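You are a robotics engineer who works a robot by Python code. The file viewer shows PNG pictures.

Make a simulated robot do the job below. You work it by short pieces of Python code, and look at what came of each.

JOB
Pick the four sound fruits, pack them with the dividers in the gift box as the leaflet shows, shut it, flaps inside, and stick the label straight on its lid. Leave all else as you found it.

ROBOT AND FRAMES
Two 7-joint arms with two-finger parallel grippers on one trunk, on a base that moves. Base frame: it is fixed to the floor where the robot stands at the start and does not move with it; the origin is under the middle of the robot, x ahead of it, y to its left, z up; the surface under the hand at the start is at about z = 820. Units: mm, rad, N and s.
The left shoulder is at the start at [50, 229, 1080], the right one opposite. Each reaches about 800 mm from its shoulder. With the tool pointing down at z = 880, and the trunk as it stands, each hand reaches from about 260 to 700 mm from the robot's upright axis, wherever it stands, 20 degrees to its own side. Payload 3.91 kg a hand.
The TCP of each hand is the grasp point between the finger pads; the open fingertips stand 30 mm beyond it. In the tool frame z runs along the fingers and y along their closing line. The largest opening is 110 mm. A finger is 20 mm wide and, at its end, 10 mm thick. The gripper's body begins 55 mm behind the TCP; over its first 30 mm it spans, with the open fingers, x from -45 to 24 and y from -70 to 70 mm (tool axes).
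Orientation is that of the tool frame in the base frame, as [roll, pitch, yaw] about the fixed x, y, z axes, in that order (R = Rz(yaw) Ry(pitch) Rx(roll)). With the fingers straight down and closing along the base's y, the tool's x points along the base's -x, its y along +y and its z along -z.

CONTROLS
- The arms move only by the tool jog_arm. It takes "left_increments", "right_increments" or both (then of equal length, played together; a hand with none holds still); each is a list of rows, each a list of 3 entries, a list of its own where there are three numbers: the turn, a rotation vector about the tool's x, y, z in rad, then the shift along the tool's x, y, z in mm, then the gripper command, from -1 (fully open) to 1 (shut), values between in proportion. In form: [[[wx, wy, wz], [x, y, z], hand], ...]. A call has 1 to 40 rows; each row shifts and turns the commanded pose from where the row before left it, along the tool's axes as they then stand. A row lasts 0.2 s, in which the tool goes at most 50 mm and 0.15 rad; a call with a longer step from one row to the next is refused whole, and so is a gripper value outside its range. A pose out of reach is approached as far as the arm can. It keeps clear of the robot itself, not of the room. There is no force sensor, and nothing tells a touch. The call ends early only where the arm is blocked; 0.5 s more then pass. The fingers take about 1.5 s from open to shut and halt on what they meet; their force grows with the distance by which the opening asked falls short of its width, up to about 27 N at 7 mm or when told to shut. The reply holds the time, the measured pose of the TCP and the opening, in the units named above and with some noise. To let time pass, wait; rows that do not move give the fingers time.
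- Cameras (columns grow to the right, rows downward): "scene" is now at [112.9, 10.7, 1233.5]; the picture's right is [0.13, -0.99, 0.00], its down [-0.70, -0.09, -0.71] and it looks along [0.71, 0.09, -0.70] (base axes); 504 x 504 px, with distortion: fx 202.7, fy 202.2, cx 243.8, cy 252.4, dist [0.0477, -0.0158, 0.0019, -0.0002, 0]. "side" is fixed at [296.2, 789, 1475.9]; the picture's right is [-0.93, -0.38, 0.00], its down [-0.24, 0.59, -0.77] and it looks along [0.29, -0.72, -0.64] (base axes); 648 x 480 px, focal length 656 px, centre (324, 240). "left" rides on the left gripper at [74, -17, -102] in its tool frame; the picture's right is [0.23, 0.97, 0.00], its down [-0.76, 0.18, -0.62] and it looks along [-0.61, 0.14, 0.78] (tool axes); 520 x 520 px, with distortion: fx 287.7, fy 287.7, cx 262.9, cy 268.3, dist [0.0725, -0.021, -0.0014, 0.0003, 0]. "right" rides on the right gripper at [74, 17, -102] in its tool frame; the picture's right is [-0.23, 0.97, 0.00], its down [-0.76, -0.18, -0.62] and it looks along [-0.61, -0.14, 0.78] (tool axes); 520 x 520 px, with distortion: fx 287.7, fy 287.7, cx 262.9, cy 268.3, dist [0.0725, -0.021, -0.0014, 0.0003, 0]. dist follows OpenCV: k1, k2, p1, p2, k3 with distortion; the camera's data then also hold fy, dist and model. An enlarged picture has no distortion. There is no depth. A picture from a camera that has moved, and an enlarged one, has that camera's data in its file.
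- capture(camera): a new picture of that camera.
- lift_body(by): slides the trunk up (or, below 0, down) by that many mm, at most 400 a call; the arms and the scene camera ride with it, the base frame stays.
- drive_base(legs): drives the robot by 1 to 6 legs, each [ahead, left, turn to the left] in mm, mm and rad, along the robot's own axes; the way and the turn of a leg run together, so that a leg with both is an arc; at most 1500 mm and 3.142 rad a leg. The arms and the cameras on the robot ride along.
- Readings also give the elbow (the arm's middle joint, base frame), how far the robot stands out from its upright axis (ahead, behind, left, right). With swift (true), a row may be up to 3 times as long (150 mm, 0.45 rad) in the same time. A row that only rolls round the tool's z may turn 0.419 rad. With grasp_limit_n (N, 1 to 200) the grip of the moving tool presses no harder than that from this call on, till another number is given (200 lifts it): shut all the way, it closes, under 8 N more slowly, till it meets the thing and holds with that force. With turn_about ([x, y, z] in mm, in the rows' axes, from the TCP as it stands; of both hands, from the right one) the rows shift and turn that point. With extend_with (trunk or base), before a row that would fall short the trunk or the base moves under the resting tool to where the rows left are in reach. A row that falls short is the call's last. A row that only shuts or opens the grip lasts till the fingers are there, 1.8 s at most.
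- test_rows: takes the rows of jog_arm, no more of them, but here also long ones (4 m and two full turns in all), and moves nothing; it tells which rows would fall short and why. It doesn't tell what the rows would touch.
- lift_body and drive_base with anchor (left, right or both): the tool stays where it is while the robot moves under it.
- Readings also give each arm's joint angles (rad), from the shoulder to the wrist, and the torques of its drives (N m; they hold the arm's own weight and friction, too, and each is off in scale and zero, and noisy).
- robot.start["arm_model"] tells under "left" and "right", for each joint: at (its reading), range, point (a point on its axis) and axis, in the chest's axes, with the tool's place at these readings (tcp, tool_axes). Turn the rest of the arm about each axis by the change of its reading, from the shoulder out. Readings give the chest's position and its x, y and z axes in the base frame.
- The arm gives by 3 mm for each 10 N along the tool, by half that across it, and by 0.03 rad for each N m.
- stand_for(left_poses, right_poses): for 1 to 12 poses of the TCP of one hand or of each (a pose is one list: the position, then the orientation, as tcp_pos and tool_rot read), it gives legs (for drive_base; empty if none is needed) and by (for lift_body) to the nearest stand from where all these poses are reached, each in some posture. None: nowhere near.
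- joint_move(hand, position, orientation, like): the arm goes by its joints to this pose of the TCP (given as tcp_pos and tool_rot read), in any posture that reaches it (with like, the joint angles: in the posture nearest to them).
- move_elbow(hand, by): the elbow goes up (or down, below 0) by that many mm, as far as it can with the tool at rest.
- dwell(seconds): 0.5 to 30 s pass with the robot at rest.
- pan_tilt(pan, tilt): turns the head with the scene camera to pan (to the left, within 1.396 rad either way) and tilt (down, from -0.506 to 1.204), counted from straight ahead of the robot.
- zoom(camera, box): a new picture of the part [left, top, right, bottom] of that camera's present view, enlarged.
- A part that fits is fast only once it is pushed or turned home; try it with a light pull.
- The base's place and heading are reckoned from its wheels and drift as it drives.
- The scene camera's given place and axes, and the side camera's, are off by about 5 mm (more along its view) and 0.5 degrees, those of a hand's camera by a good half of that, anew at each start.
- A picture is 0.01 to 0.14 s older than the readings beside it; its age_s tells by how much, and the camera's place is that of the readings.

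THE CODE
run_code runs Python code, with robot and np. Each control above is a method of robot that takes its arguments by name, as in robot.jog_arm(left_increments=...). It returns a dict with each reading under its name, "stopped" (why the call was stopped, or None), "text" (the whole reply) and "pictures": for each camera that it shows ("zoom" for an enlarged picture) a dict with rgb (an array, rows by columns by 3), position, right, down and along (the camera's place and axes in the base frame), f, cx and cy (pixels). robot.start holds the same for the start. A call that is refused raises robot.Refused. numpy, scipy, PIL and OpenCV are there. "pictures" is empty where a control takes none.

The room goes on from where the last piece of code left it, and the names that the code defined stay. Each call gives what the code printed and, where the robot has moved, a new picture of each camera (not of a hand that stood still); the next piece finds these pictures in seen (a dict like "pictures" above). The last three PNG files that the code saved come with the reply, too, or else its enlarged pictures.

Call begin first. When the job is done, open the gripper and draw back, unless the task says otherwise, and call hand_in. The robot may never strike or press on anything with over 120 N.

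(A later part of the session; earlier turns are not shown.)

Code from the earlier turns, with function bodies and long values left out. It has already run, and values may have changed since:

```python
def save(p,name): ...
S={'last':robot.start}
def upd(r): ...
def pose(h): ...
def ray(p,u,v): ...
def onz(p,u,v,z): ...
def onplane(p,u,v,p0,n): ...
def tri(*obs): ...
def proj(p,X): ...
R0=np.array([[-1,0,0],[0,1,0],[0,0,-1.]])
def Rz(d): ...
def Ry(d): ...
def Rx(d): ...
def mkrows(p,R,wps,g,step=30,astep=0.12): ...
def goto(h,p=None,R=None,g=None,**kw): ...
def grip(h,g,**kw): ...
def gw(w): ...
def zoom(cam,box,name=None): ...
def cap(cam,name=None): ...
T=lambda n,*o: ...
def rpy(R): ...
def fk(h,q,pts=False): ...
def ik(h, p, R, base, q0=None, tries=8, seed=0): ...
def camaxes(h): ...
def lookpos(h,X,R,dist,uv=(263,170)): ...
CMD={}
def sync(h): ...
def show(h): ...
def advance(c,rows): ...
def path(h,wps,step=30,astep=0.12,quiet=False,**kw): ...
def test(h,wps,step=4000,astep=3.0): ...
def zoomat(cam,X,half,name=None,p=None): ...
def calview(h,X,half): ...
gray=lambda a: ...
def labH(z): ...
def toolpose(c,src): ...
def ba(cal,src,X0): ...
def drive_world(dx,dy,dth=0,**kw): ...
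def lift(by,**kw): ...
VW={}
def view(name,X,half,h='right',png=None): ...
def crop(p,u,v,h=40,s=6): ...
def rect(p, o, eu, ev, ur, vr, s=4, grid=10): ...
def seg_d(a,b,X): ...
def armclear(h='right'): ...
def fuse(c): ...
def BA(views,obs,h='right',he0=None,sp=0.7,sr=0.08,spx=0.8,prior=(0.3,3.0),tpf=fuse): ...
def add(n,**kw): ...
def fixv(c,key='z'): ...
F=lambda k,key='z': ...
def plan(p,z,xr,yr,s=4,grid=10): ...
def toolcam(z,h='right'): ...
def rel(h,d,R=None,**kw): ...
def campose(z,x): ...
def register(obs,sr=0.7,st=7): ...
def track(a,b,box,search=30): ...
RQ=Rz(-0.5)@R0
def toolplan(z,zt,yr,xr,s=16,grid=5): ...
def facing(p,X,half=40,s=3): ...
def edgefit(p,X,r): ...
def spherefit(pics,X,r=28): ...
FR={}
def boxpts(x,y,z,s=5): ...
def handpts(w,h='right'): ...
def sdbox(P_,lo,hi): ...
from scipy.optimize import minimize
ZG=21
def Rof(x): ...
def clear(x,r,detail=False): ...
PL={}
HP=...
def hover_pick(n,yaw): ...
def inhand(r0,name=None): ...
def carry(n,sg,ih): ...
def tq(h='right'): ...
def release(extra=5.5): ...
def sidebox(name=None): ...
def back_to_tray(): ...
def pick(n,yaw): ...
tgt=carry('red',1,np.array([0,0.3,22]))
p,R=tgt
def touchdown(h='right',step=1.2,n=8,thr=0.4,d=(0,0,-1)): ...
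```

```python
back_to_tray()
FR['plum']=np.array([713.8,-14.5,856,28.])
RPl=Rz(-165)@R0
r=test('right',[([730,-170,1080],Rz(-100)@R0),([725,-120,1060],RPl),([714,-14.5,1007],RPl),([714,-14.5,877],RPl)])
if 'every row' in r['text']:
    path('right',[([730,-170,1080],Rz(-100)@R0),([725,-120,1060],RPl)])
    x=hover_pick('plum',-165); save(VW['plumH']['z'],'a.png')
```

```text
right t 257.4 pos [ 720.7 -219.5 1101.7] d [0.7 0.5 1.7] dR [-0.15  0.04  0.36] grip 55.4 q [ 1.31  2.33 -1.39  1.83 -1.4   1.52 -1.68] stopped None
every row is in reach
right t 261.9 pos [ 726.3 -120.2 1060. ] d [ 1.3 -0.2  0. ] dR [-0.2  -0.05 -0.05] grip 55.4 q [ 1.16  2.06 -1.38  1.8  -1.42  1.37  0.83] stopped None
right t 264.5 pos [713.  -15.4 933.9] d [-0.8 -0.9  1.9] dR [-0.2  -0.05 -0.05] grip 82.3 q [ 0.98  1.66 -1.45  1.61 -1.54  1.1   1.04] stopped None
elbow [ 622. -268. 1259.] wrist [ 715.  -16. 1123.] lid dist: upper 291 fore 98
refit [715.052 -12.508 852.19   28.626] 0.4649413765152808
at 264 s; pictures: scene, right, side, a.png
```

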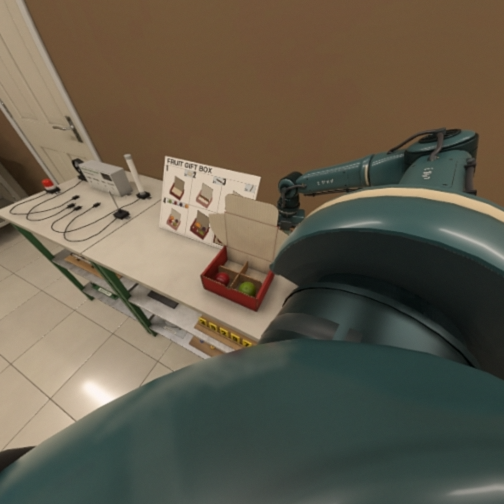

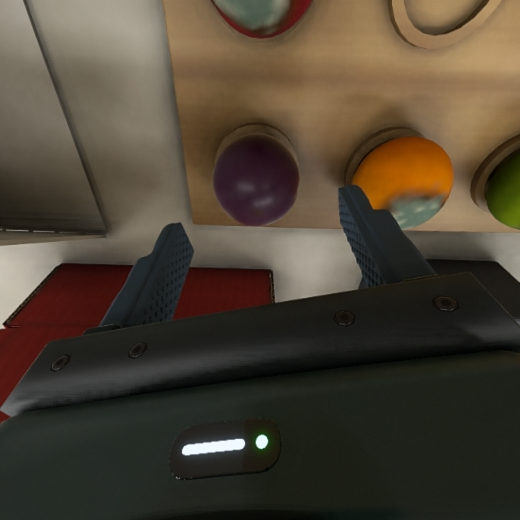

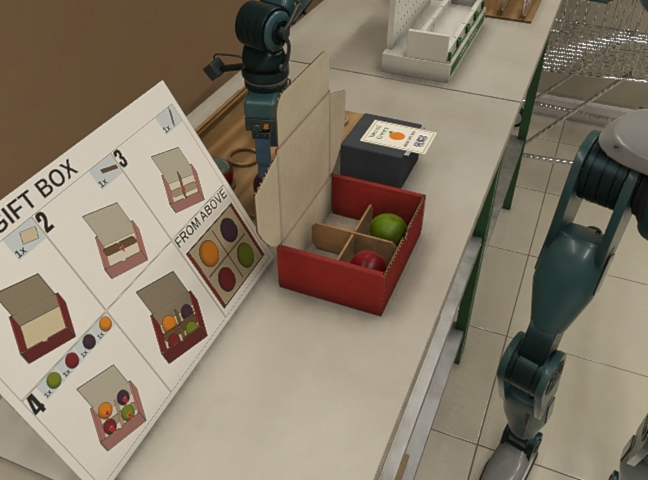

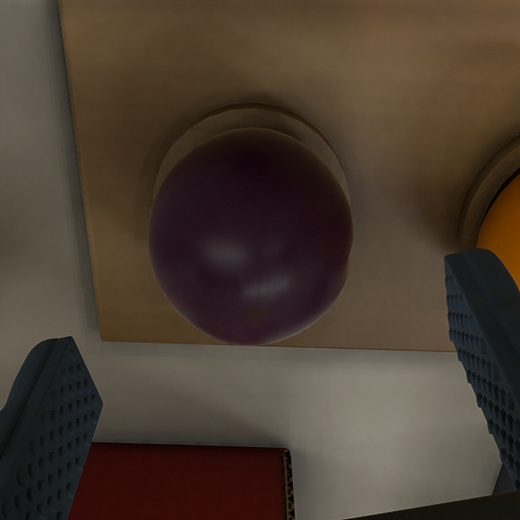

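```python
FR['plum']=np.array([714.8,-13,854.5,28.])
path('right',[(FR['plum'][:3]+[0,0,ZG],None)],step=12); armclear()
view('plumG',FR['plum'][:3],130,png='a.png'); zpick=CMD['right'][0][2]
grip('right',1,grasp_limit_n=10); upd(robot.dwell(seconds=0.5))
rel('right',[0,0,30],step=8,quiet=True); rel('right',[5,0,100],step=20); ih=inhand(28)
path('right',[([730,-170,1080],None)],step=25,quiet=True); path('right',[([730,-190,1090],Rz(-100)@R0),([720,-200,1090],Rz(-35)@R0)],step=25)
r=lift(25)
zoomat('side',CMD['right'][0]+[0,0,-20],40,'b.png'); ih=inhand(28)
```

```text
right t 266.0 pos [715.1 -12.9 874.8] d [ 0.3  0.1 -0.7] dR [-0.23  0.06 -0.05] grip 82.3 q [ 0.9   1.56 -1.52  1.51 -1.54  0.96  1.03] stopped None
elbow [ 627. -244. 1238.] wrist [ 715.  -14. 1065.] lid dist: upper 264 fore 92
right t 268.5 pos [714.7 -11.6 877. ] d [-0.1  1.4  1.5] dR [-0.31 -0.08  0.07] grip 53.3 q [ 0.9   1.56 -1.51  1.51 -1.54  0.96  1.03] stopped None
right t 272.0 pos [ 718.1  -12.3 1005.3] d [-1.7  0.7 -0.2] dR [-0.16 -0.4   0.07] grip 52.7 q [ 1.04  1.74 -1.29  1.67 -1.52  1.32  1.03] stopped None
in hand [ 1.836 -0.518 21.956]
right t 278.6 pos [ 719.4 -200.9 1089.8] d [-0.6 -0.9 -0.2] dR [-0.06 -0.24 -0.1 ] grip 52.7 q [ 1.34  2.29 -1.43  1.85 -1.44  1.5  -1.61] stopped None
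chest [86.4, -192.2, 1276.0] None
in hand [ 2.121 -0.319 21.505]
at 280 s; pictures: scene, right, left, side, a.png, b.png
```

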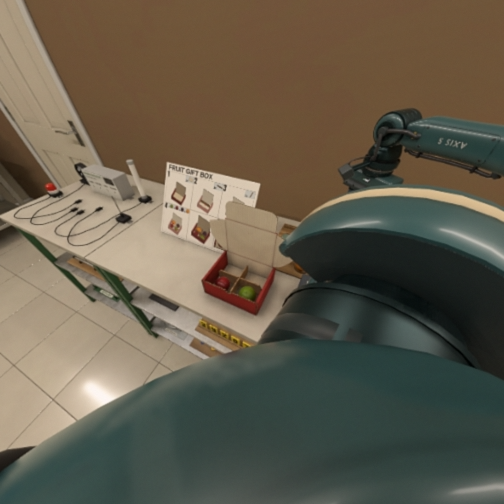

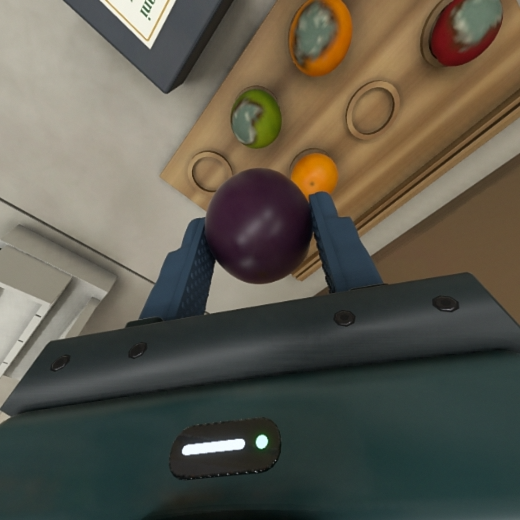

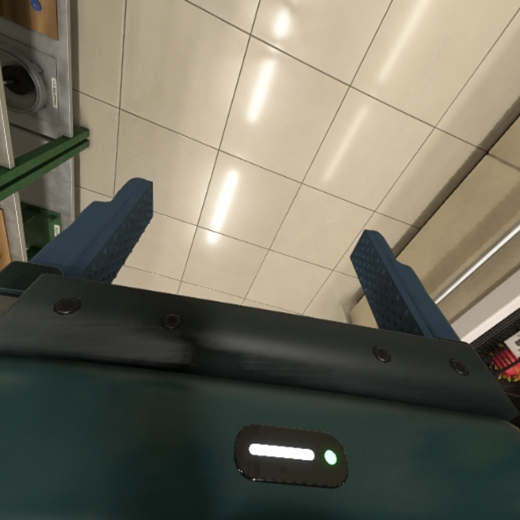

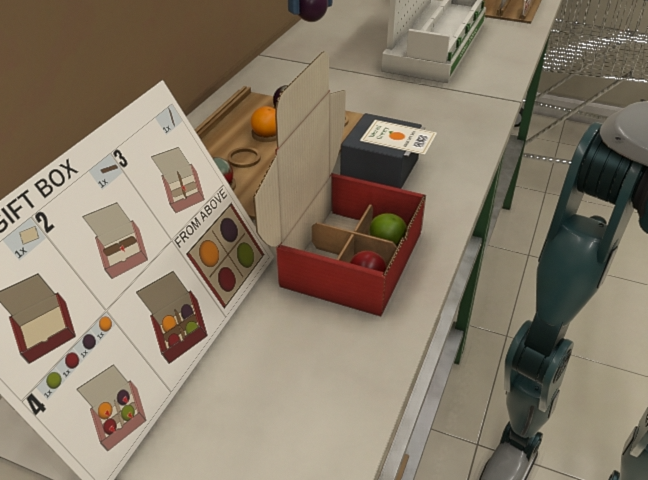

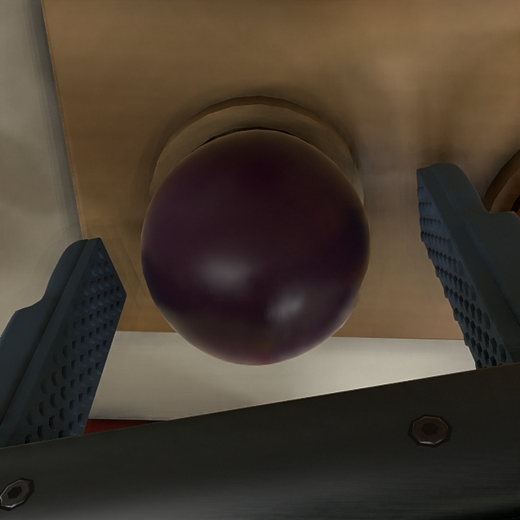

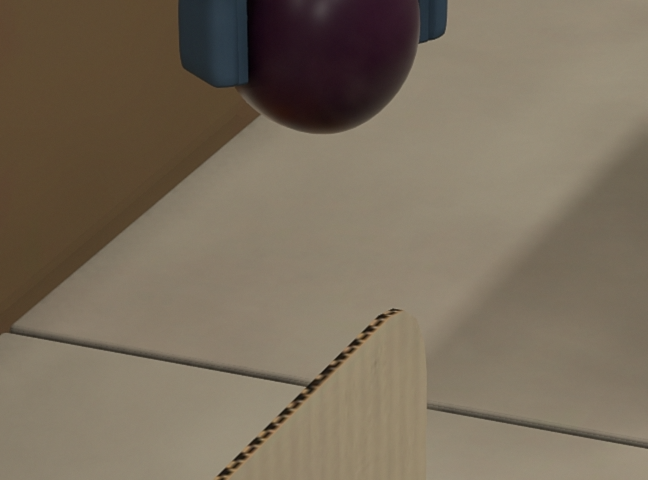

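```python
sh=np.array([-1.7,-2.2,0])
OBST=[((461,-28,820),(464.5,173,893)),((614.5,-28,820),(618,173,893)),((611.5,-80,900),(660,230,1105)),((461,-28,820),(618,-19.5,893)),((461,164.5,820),(618,173,893))]
OBST=[(np.array(a)+sh,np.array(b)+sh) for a,b in OBST]+[((536.9,-11,820),(539.9,156,873)),((471,71,820),(606,74,873))]
def optplace(n,c0,yaw,w):
    global HP
    r=FR[n][3]; HP=handpts(w); out=[]
    for sg in (1,-1):
        x0=np.array([*c0,yaw*sg,-18,0.])
        for k in range(2):
            s=minimize(lambda x:-clear(x,r)+0.02*abs(x[4])+0.005*abs(x[3]),x0,method='Nelder-Mead',options=dict(maxiter=300,initial_simplex=x0+np.vstack([np.zeros(5),np.diag([2,2,5,3,3.])]))); x0=s.x
        print(n,s.x.round(1),clear(s.x,r,True)); PL[n,sg]=s.x
optplace('plum',(580,25),-28,58.5)
tgt=carry('plum',1,np.array([0,0,21.5]))
save(plan(F('plumP','full'),873,(470,630),(-40,110),4.3),'b.png'); zoomat('side',[570,40,950],90,'c.png');
```

```text
plum [580.7  24.6 -28.1 -17.3  -0.2] [35.8  3.1  3.1  3.1 71.5  3.1  3.1  4.1]
plum [580.7  24.4  28.3 -17.3  -0.6] [32.9  3.1  3.1  3.1 75.4  3.1  3.1  4.1]
every row is in reach
right t 284.4 pos [ 573.2   24.2 1000.7] d [-1.1 -0.5 -0.8] dR [-0.19  0.06  0.16] grip 52.7 q [ 0.85  1.56 -1.21  2.21 -2.06  1.44 -0.56] stopped None
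right t 285.6 pos [573.2  25.  948.1] d [-1.1  0.3 -1.4] dR [-0.19  0.06  0.16] grip 52.7 q [ 0.76  1.49 -1.27  2.13 -2.18  1.35 -0.51] stopped None
elbow [ 628. -227. 1249.] wrist [ 518.   25. 1129.] lid dist: upper 258 fore 92
at 286 s; pictures: scene, right, side, a.png, b.png, c.png
```

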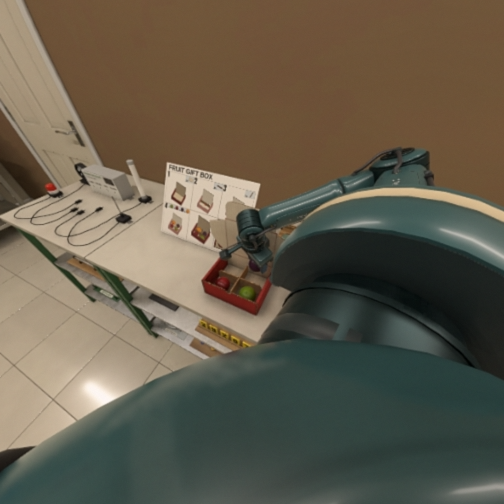

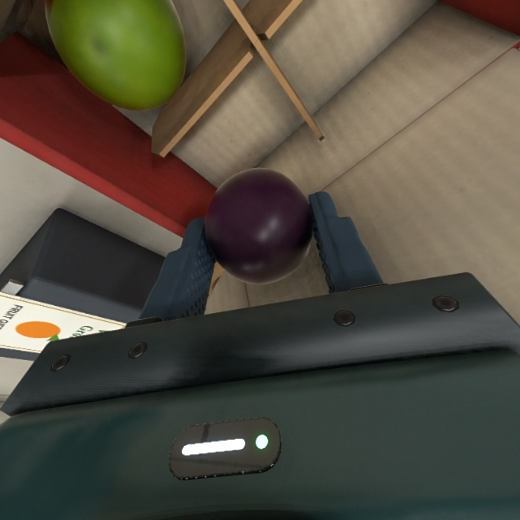

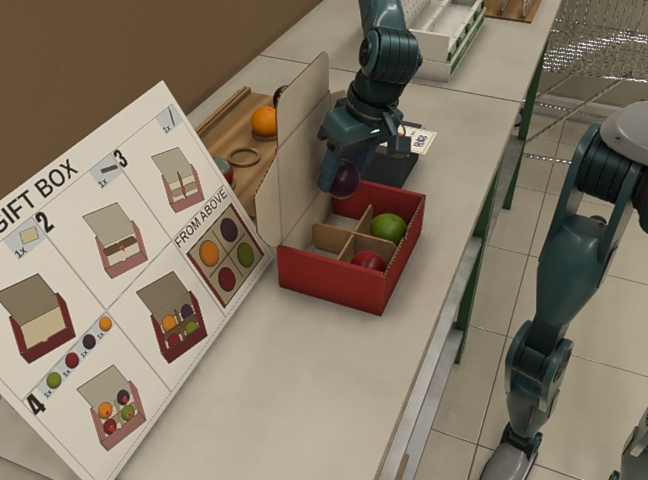

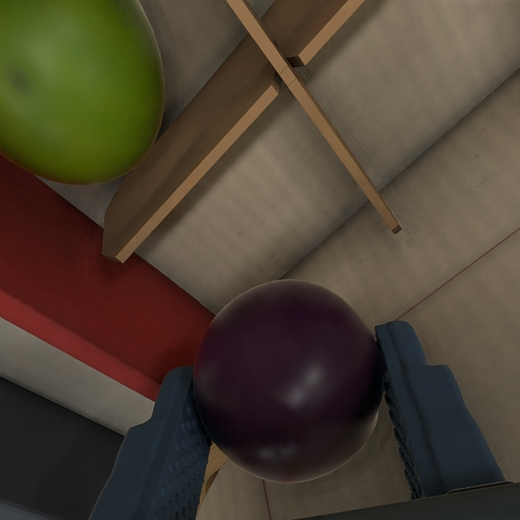

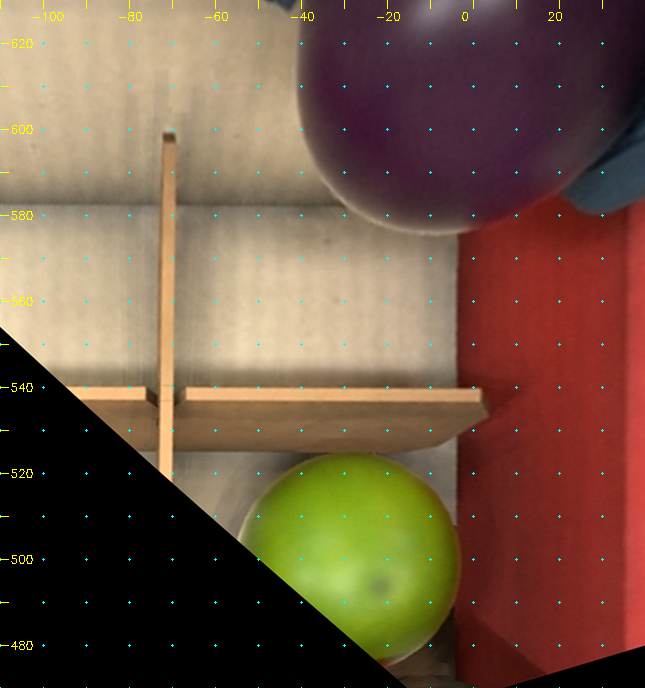

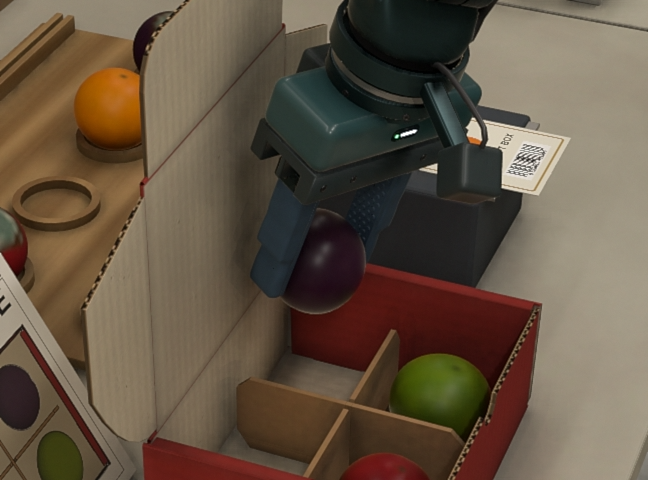

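```python
p,R=tgt; p=p+[0.5,-0.5,0]
path('right',[(p+[0,0,45],R)],step=12,quiet=True); print(tq()); path('right',[(p+[0,0,4],R)],step=6); print(tq()); armclear()
ok=touchdown(n=7)
view('plumD',p+[0,0,-20],170,png='a.png')
if ok:
    release(4.5); view('plumE',[550,50,860],170,png='c.png')
zb=sidebox('b.png')
```

```text
[ 5.64  7.45  5.4   2.38 -0.24  0.07  0.02]
right t 288.7 pos [573.4  24.4 873.4] d [-1.4  0.2 -2.1] dR [-0.19  0.06  0.16] grip 52.7 q [ 0.72  1.37 -1.42  1.97 -2.32  1.2  -0.44] stopped None
[ 5.45  6.44  5.31  2.2  -0.17  0.17 -0.02]
elbow [ 624. -204. 1217.] wrist [ 518.   26. 1055.] lid dist: upper 222 fore 74
[574.8  24.2 874.3] [574.8, 24.1, 872.8] [ 0.23  0.03 -0.17 -0.15]
[574.8  24.2 873.1] [574.7, 24.0, 872.7] [-0.64 -0.55 -0.71 -0.55]
right t 290.4 pos [574.5  24.4 872.1] d [-0.3  0.2 -1. ] dR [-0.22 -0.12  0.18] grip 56.9 q [ 0.72  1.36 -1.42  1.97 -2.32  1.2  -0.44] stopped None
right t 293.7 pos [563.3  22.6 965.3] d [-1.1 -1.9 -1.2] dR [-0.27 -0.09  0.22] grip 56.8 q [ 0.83  1.5  -1.3   2.19 -2.16  1.39 -0.49] stopped None
at 294 s; pictures: scene, right, side, a.png, c.png, b.png
```

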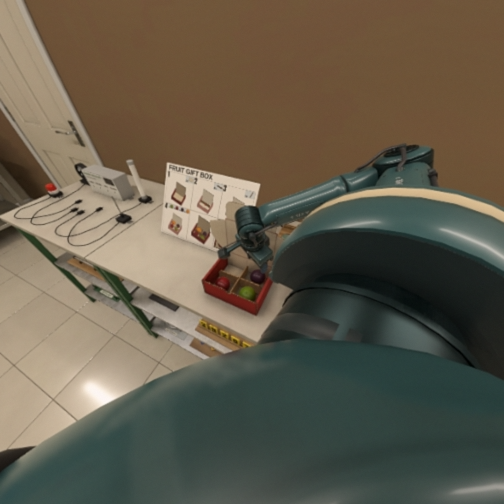

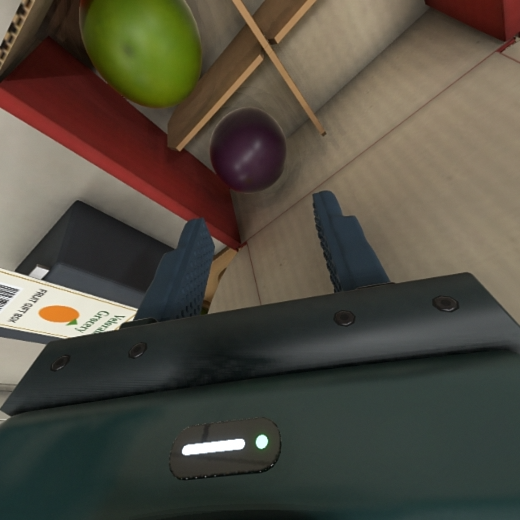

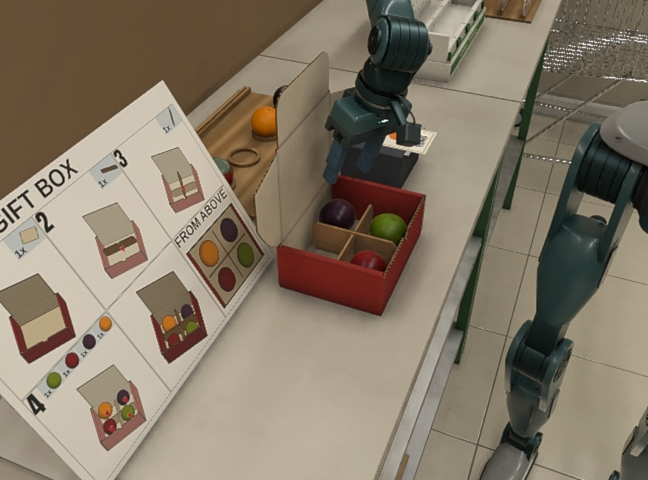

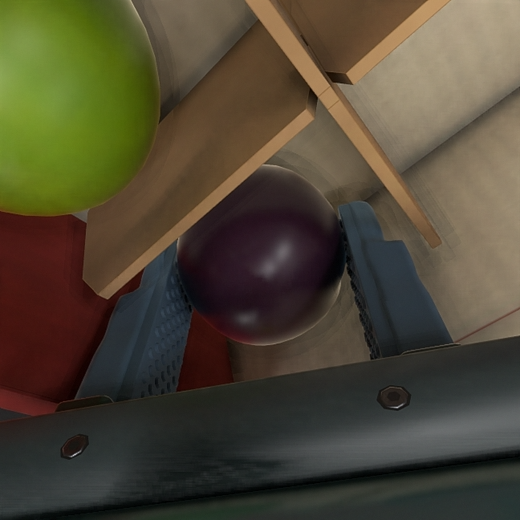

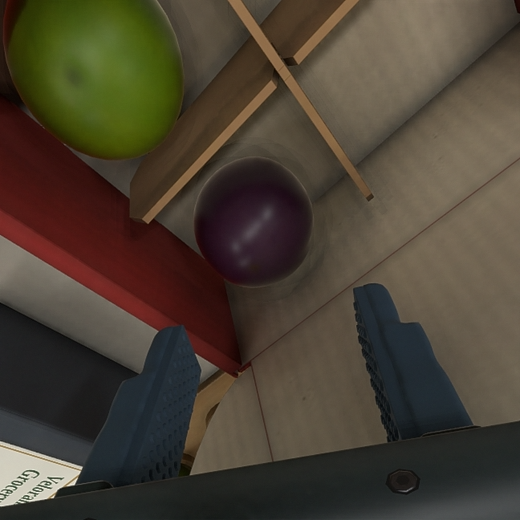

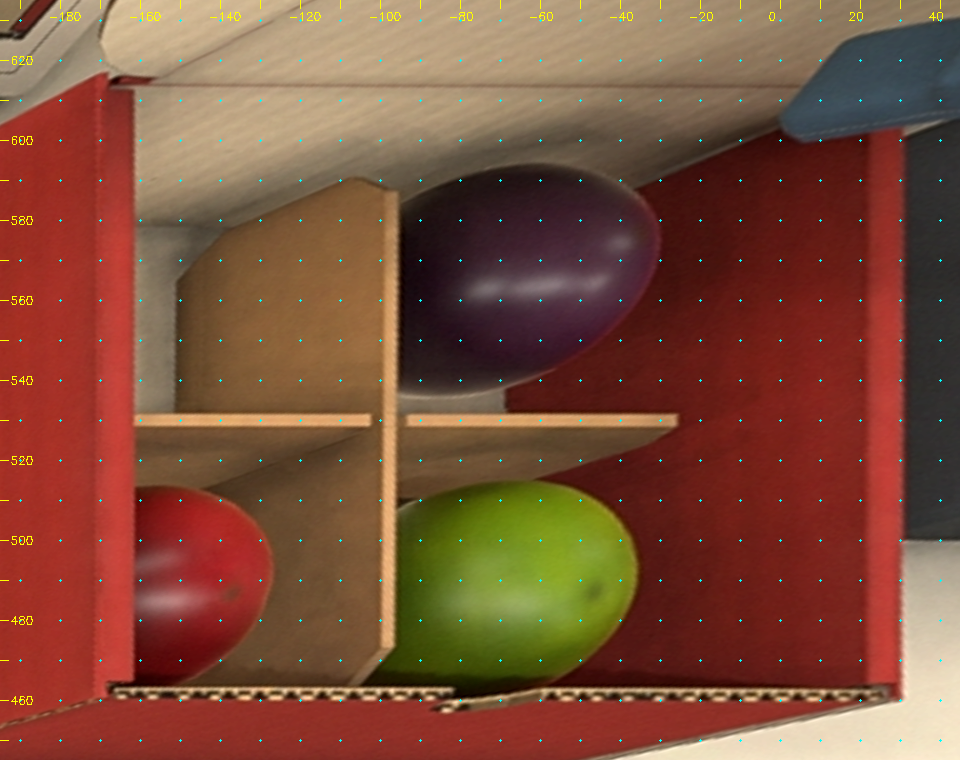

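```python
back_to_tray(); ih=pick('orange',-35)
zoomat('side',CMD['right'][0]+[0,0,-20],40,'b.png');
optplace('orange',(580,117),-28,S['last']['right_grip_width']+5)
```

```text
right t 297.6 pos [ 720.4 -222.4 1098.6] d [ 0.4 -2.4 -1.4] dR [-0.04 -0.11  0.07] grip 56.8 q [ 1.32  2.34 -1.49  1.84 -1.43  1.44 -1.68] stopped None
right t 300.0 pos [ 813.  -204.   929.8] d [-1.  -2.2 -1.4] dR [-0.04 -0.11  0.07] grip 81.8 q [ 1.42  1.88 -2.06  1.25 -1.29  0.99 -1.91] stopped None
elbow [ 596. -336. 1278.] wrist [ 813. -204. 1118.] lid dist: upper 343 fore 255
refit [ 814.011 -201.881  855.136   29.493] 0.31591967783635866
right t 301.4 pos [ 812.4 -202.7  872.6] d [-1.6 -0.8 -3.5] dR [-0.04 -0.11  0.07] grip 81.8 q [ 1.44  1.74 -2.34  1.14 -1.06  0.8  -2.  ] stopped None
right t 303.9 pos [ 812.1 -203.2  872.9] d [-1.9 -1.3 -3.2] dR [-0.04 -0.11  0.07] grip 57.4 q [ 1.44  1.74 -2.33  1.14 -1.06  0.8  -2.  ] stopped None
right t 307.3 pos [ 813.2 -203.  1004.9] d [-0.8 -1.1 -1.2] dR [ 0.01 -0.35  0.25] grip 56.8 q [ 1.33  2.   -1.77  1.36 -1.38  1.18 -1.86] stopped None
in hand [-2.412 -0.044 22.78 ]
orange [580.8 118.5 -32.2 -17.3   1. ] [39.5  0.3  0.3 77.7  0.3  0.3  0.3  2.5]
orange [580.4 116.4  30.1 -17.   -0.1] [34.9  1.7  1.6 79.9  1.6  1.6  1.6  2.9]
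at 307 s; pictures: scene, right, side, a.png, b.png
```

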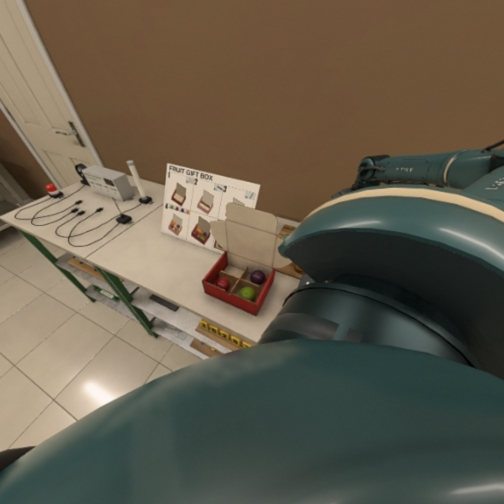

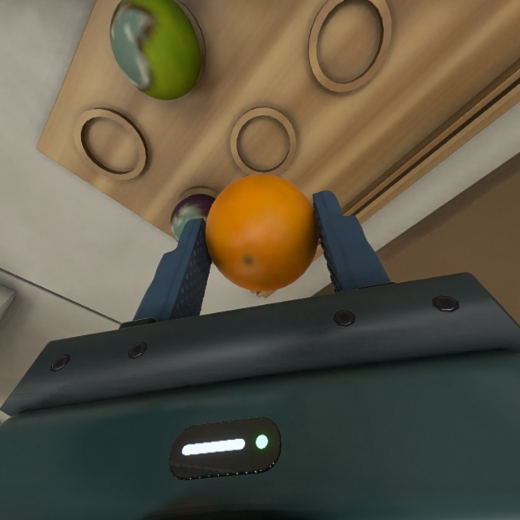

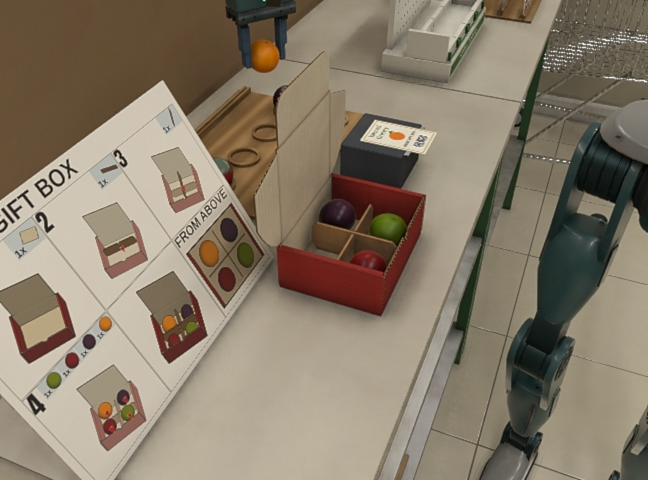

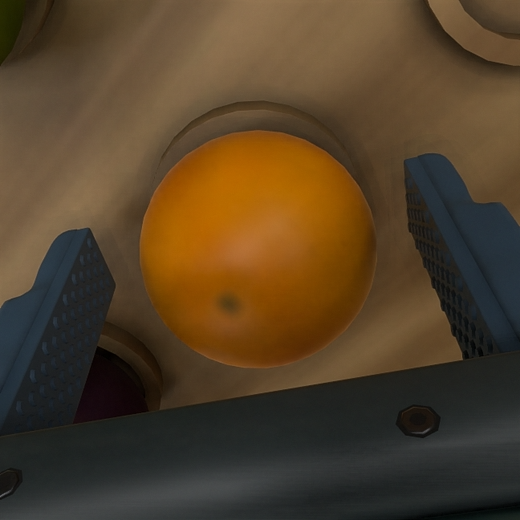

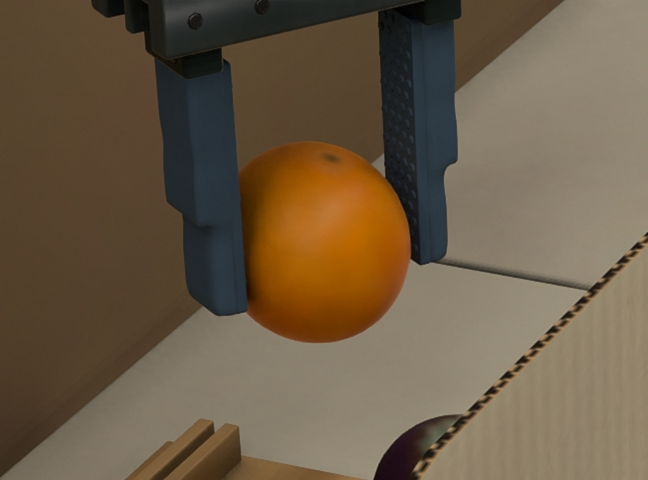

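```python
CMD['right']=(CMD['right'][0]+[-0.8,-0.6,-1.3],CMD['right'][1])
tgt=carry('orange',-1,np.array([0,0,21.5]))
r=upd(robot.move_elbow(hand='right',by=80)); show('right'); armclear()
view('orangeP',[578,117,850],150,png='a.png')
save(plan(F('orangeP','full'),873,(470,630),(30,190),4.3),'b.png'); zoomat('side',[570,60,1000],120,'c.png');
```

```text
every row is in reach
right t 314.0 pos [ 573.4  116.4 1002. ] d [-0.7 -0.1 -1.1] dR [-0.08 -0.11  0.06] grip 56.8 q [ 0.94  1.25 -1.15  1.93 -2.08  1.6  -1.65] stopped None
right t 315.2 pos [574.2 115.6 949.8] d [ 0.1 -0.9 -1.3] dR [-0.08 -0.11  0.06] grip 56.8 q [ 0.88  1.21 -1.23  1.86 -2.16  1.47 -1.62] stopped None
elbow [ 619. -158. 1207.] wrist [ 519.  116. 1132.] lid dist: upper 178 fore 81
right t 317.7 pos [573.5 115.8 951.5] d [-0.6 -0.7  0.4] dR [-0.13 -0.01  0.07] grip 56.8 q [ 1.68  1.17 -2.21  1.86 -1.97  1.2  -1.48] stopped None
elbow [ 622. -122. 1286.] wrist [ 519.  115. 1133.] lid dist: upper 212 fore 97
at 318 s; pictures: scene, right, side, a.png, b.png, c.png
```

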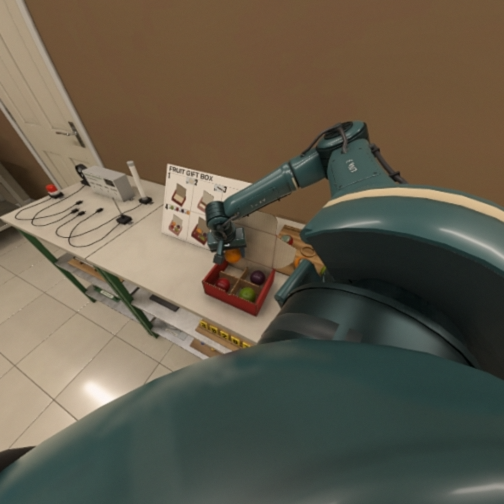

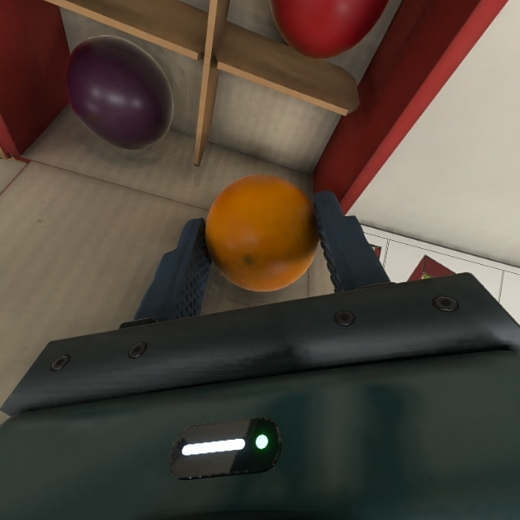

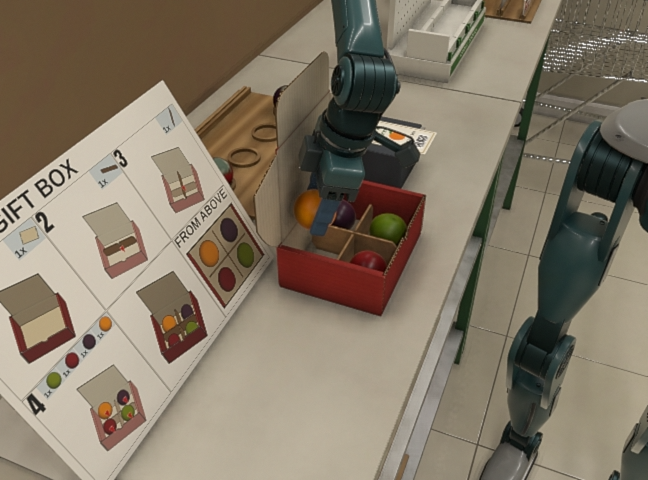

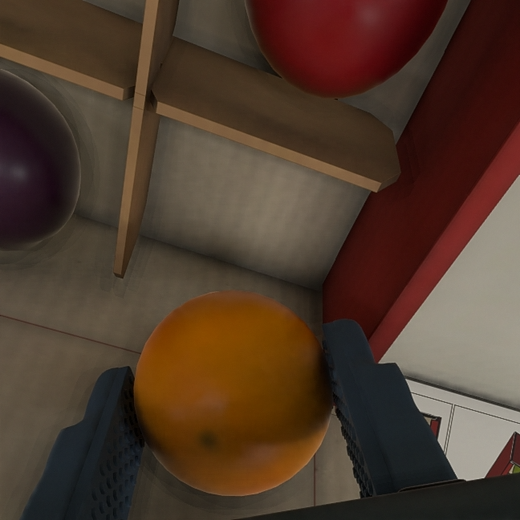

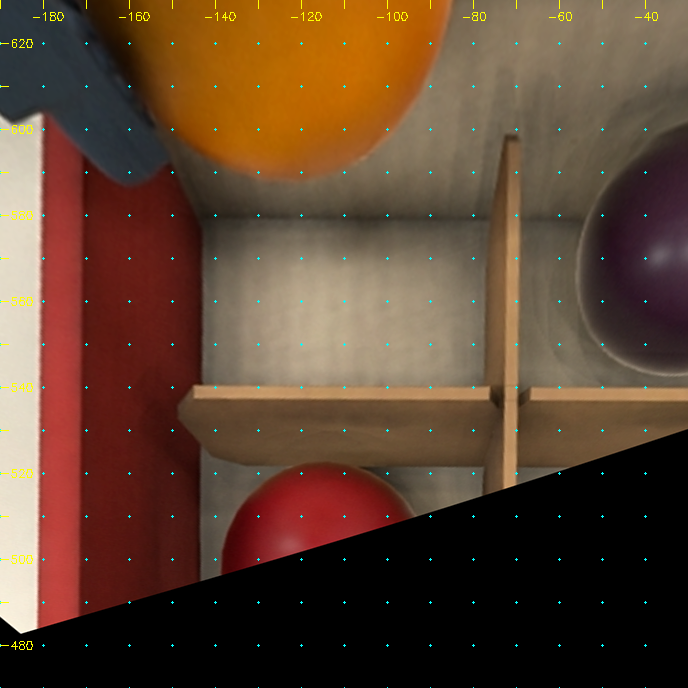

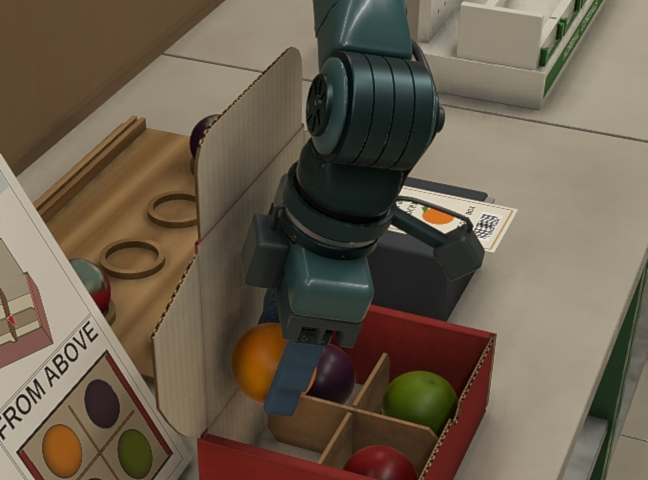

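```python
p,R=tgt; p=p+[0,-0.5,0]
path('right',[(p+[0,0,45],R)],step=12,quiet=True); print(tq()); armclear(); path('right',[(p+[0,0,3],R)],step=6); print(tq()); armclear()
ok=touchdown(n=8)
view('orangeD',p+[0,0,-20],170,png='a.png')
if ok:
    release(4.2); view('orangeE',[550,90,860],170,png='c.png')
zb=sidebox('b.png')
```

```text
[ 9.86 -0.24  5.72  0.93 -0.27  0.11  0.02]
elbow [ 620. -114. 1267.] wrist [ 519.  114. 1100.] lid dist: upper 192 fore 81
right t 320.6 pos [575.2 116.5 875.4] d [ 1.1  0.5 -0.7] dR [-0.18 -0.04  0.11] grip 56.8 q [ 1.5   1.08 -2.2   1.74 -2.04  1.07 -1.42] stopped None
[10.52  0.64  5.61  0.8  -0.1   0.29 -0.05]
elbow [ 615.  -98. 1246.] wrist [ 520.  116. 1058.] lid dist: upper 165 fore 65
[574.1 116.  874.9] [575.7, 116.0, 875.0] [-0.99 -0.29 -0.03 -0.26]
right t 321.8 pos [575.5 115.9 874.5] d [ 1.4 -0.1 -0.4] dR [-0.18 -0.04  0.11] grip 60.9 q [ 1.5   1.08 -2.2   1.73 -2.04  1.07 -1.43] stopped None
right t 325.1 pos [562.9 116.8 968.7] d [-1.   0.7  0.4] dR [-0.21  0.01  0.22] grip 60.9 q [ 1.6   1.21 -2.03  1.91 -1.98  1.32 -1.49] stopped None
at 325 s; pictures: scene, right, side, a.png, c.png, b.png
```

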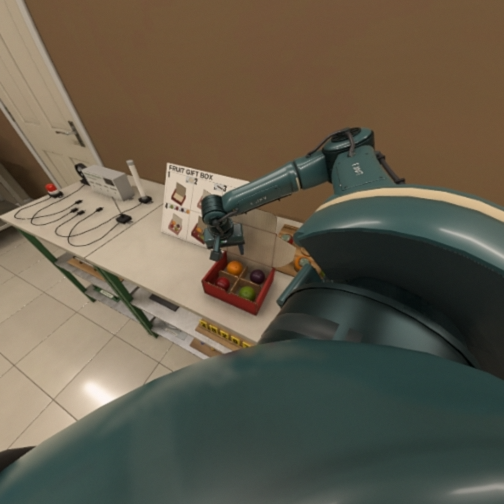

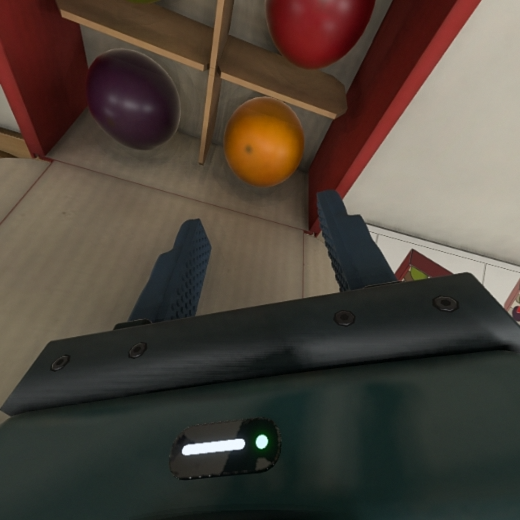

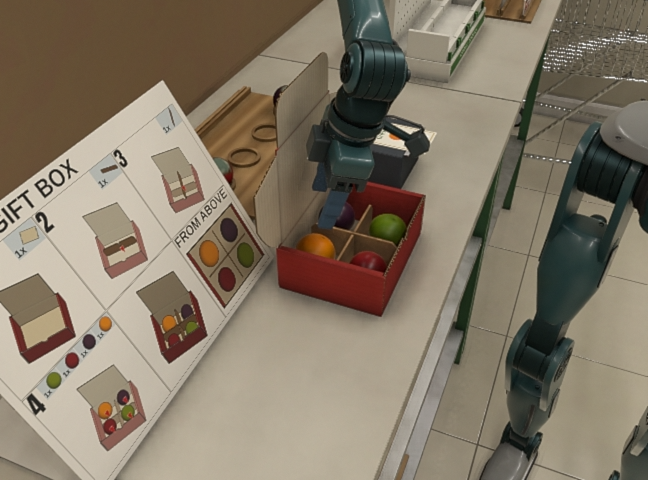

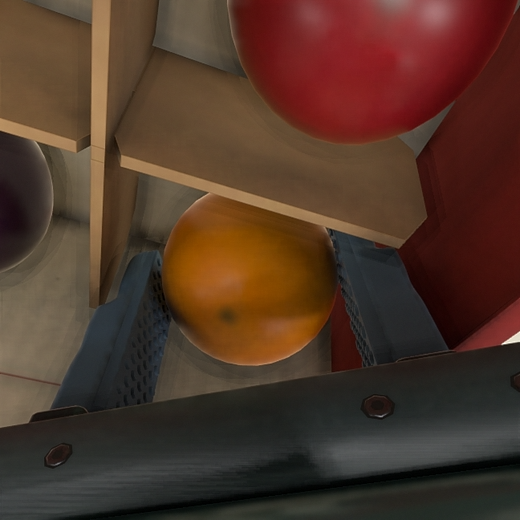

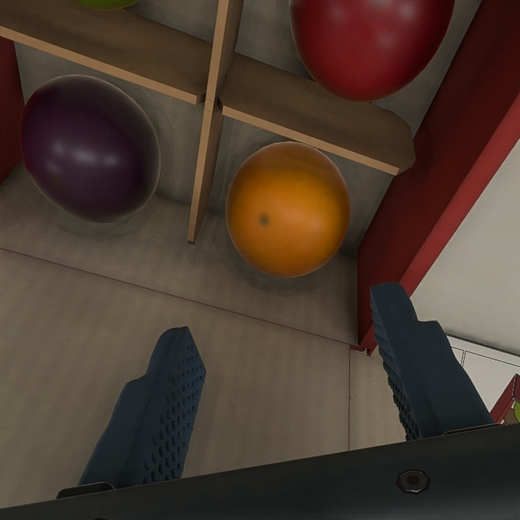

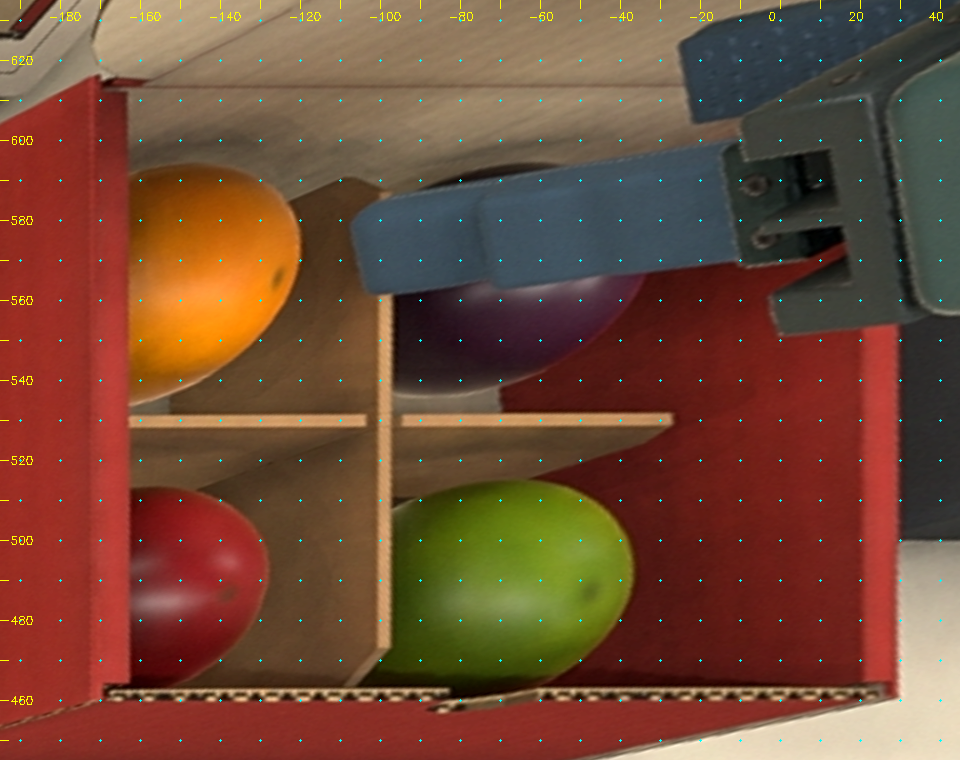

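```python
path('right',[([520,72,1060],RQ,-1)]); upd(robot.dwell(seconds=0.8)); view('T1',[538,71,860],150,png='a.png')
save(plan(F('T1'),851,(445,635),(-45,195),4),'b.png')
path('right',[([500,20,1150],RQ),([520,-60,1215],Rz(20)@R0)]); armclear()
```

```text
right t 326.8 pos [ 519.3   72.  1060.6] d [-0.7 -0.   0.6] dR [-0.04 -0.17  0.01] grip 109.8 q [ 1.73  1.45 -1.84  2.12 -1.61  1.47 -1.11] stopped None
right t 329.7 pos [ 517.7  -61.1 1214.3] d [-2.3 -1.1 -0.7] dR [-0.06 -0.27  0.2 ] grip 109.8 q [ 1.84  1.81 -1.26  2.37 -1.19  2.01 -1.51] stopped None
elbow [ 606. -316. 1272.] wrist [ 516.  -61. 1405.] lid dist: upper 331 fore 296
at 330 s; pictures: scene, right, side, a.png, b.png
```

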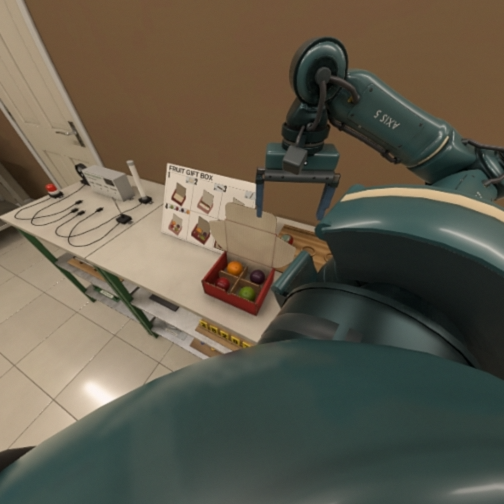

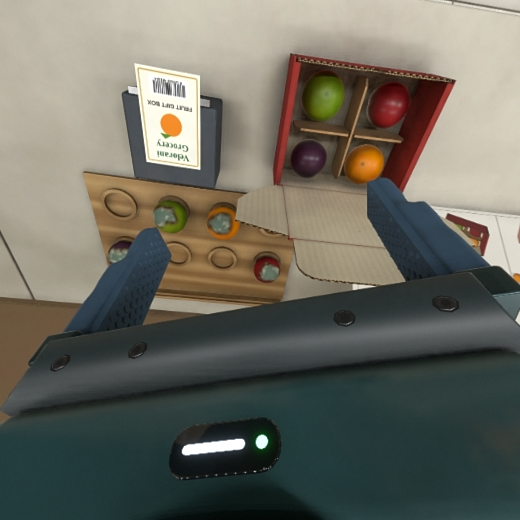

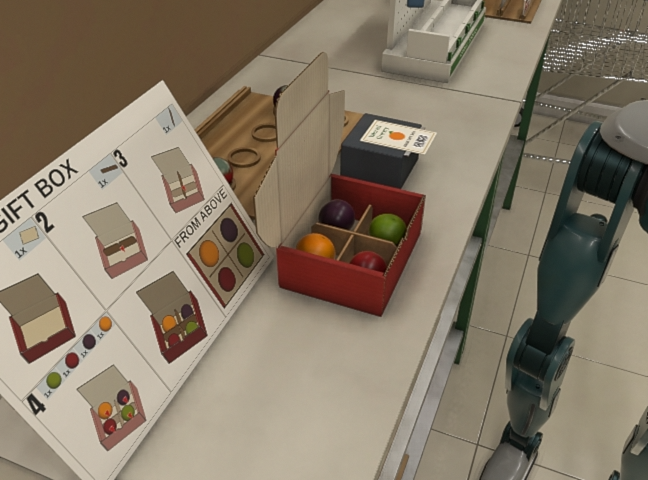

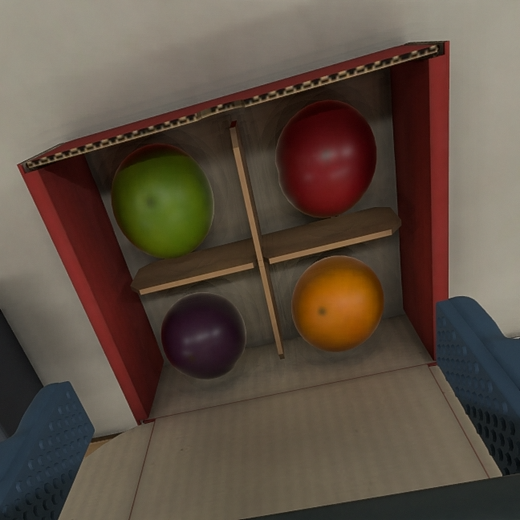

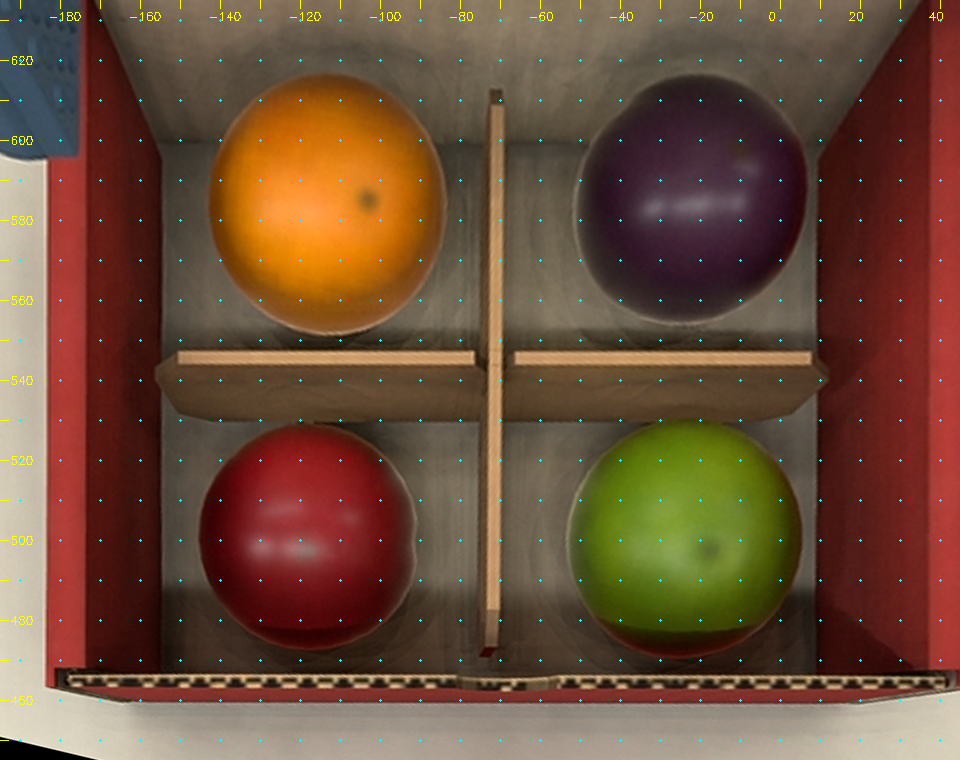

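```python
drive_world(-45,266)
th=np.degrees(S['last']['robot x, y, heading'][2]); drive_world(0,0,-th)
r=upd(robot.pan_tilt(pan=0,tilt=0.75)); print(r['text'])
```

```text
base [45.3, 71.4, 1.348] chest [44.4, 74.9, 1280.3] None
base [44.5, 77.9, 0.002] chest [44.5, 74.6, 1280.3] None
t: 337.2
left_tcp_pos: [373.9, 404.4, 1206.9]
left_tool_rot: [3.14, -0.001, -2.792]
left_grip_width: 109.9
left_joint angles: [1.695, 1.367, -1.278, 2.173, 1.836, -1.897, 1.199]
left_joint torques: [5.85, -2.5, 5.54, -2.47, -0.02, 0.09, 0.11]
left_elbow: [172.7, 600.0, 1295.8]
right_tcp_pos: [269.9, -317.2, 1215.2]
right_tool_rot: [-3.139, 0.005, 2.144]
right_grip_width: 109.8
right_joint angles: [1.84, 1.81, -1.264, 2.365, -1.192, 2.011, -1.511]
right_joint torques: [1.86, -2.46, 4.55, -1.2, 0.04, -0.06, 0.01]
right_elbow: [40.2, -461.0, 1269.5]
trunk travel left (down, up): [-500.0, 3.0]
robot x, y, heading: [44.5, 77.9, 0.002]
stands out: [379.0, 295.0, 593.0, 598.0]
chest position: [44.5, 74.7, 1280.3]
chest axes: [[1.0, 0.0038, 0.0], [-0.0038, 1.0, 0.0], [0.0, 0.0, 1.0]]
head pan, tilt: [0.0, 0.75]
at 337 s; pictures: scene, right, left, side
```

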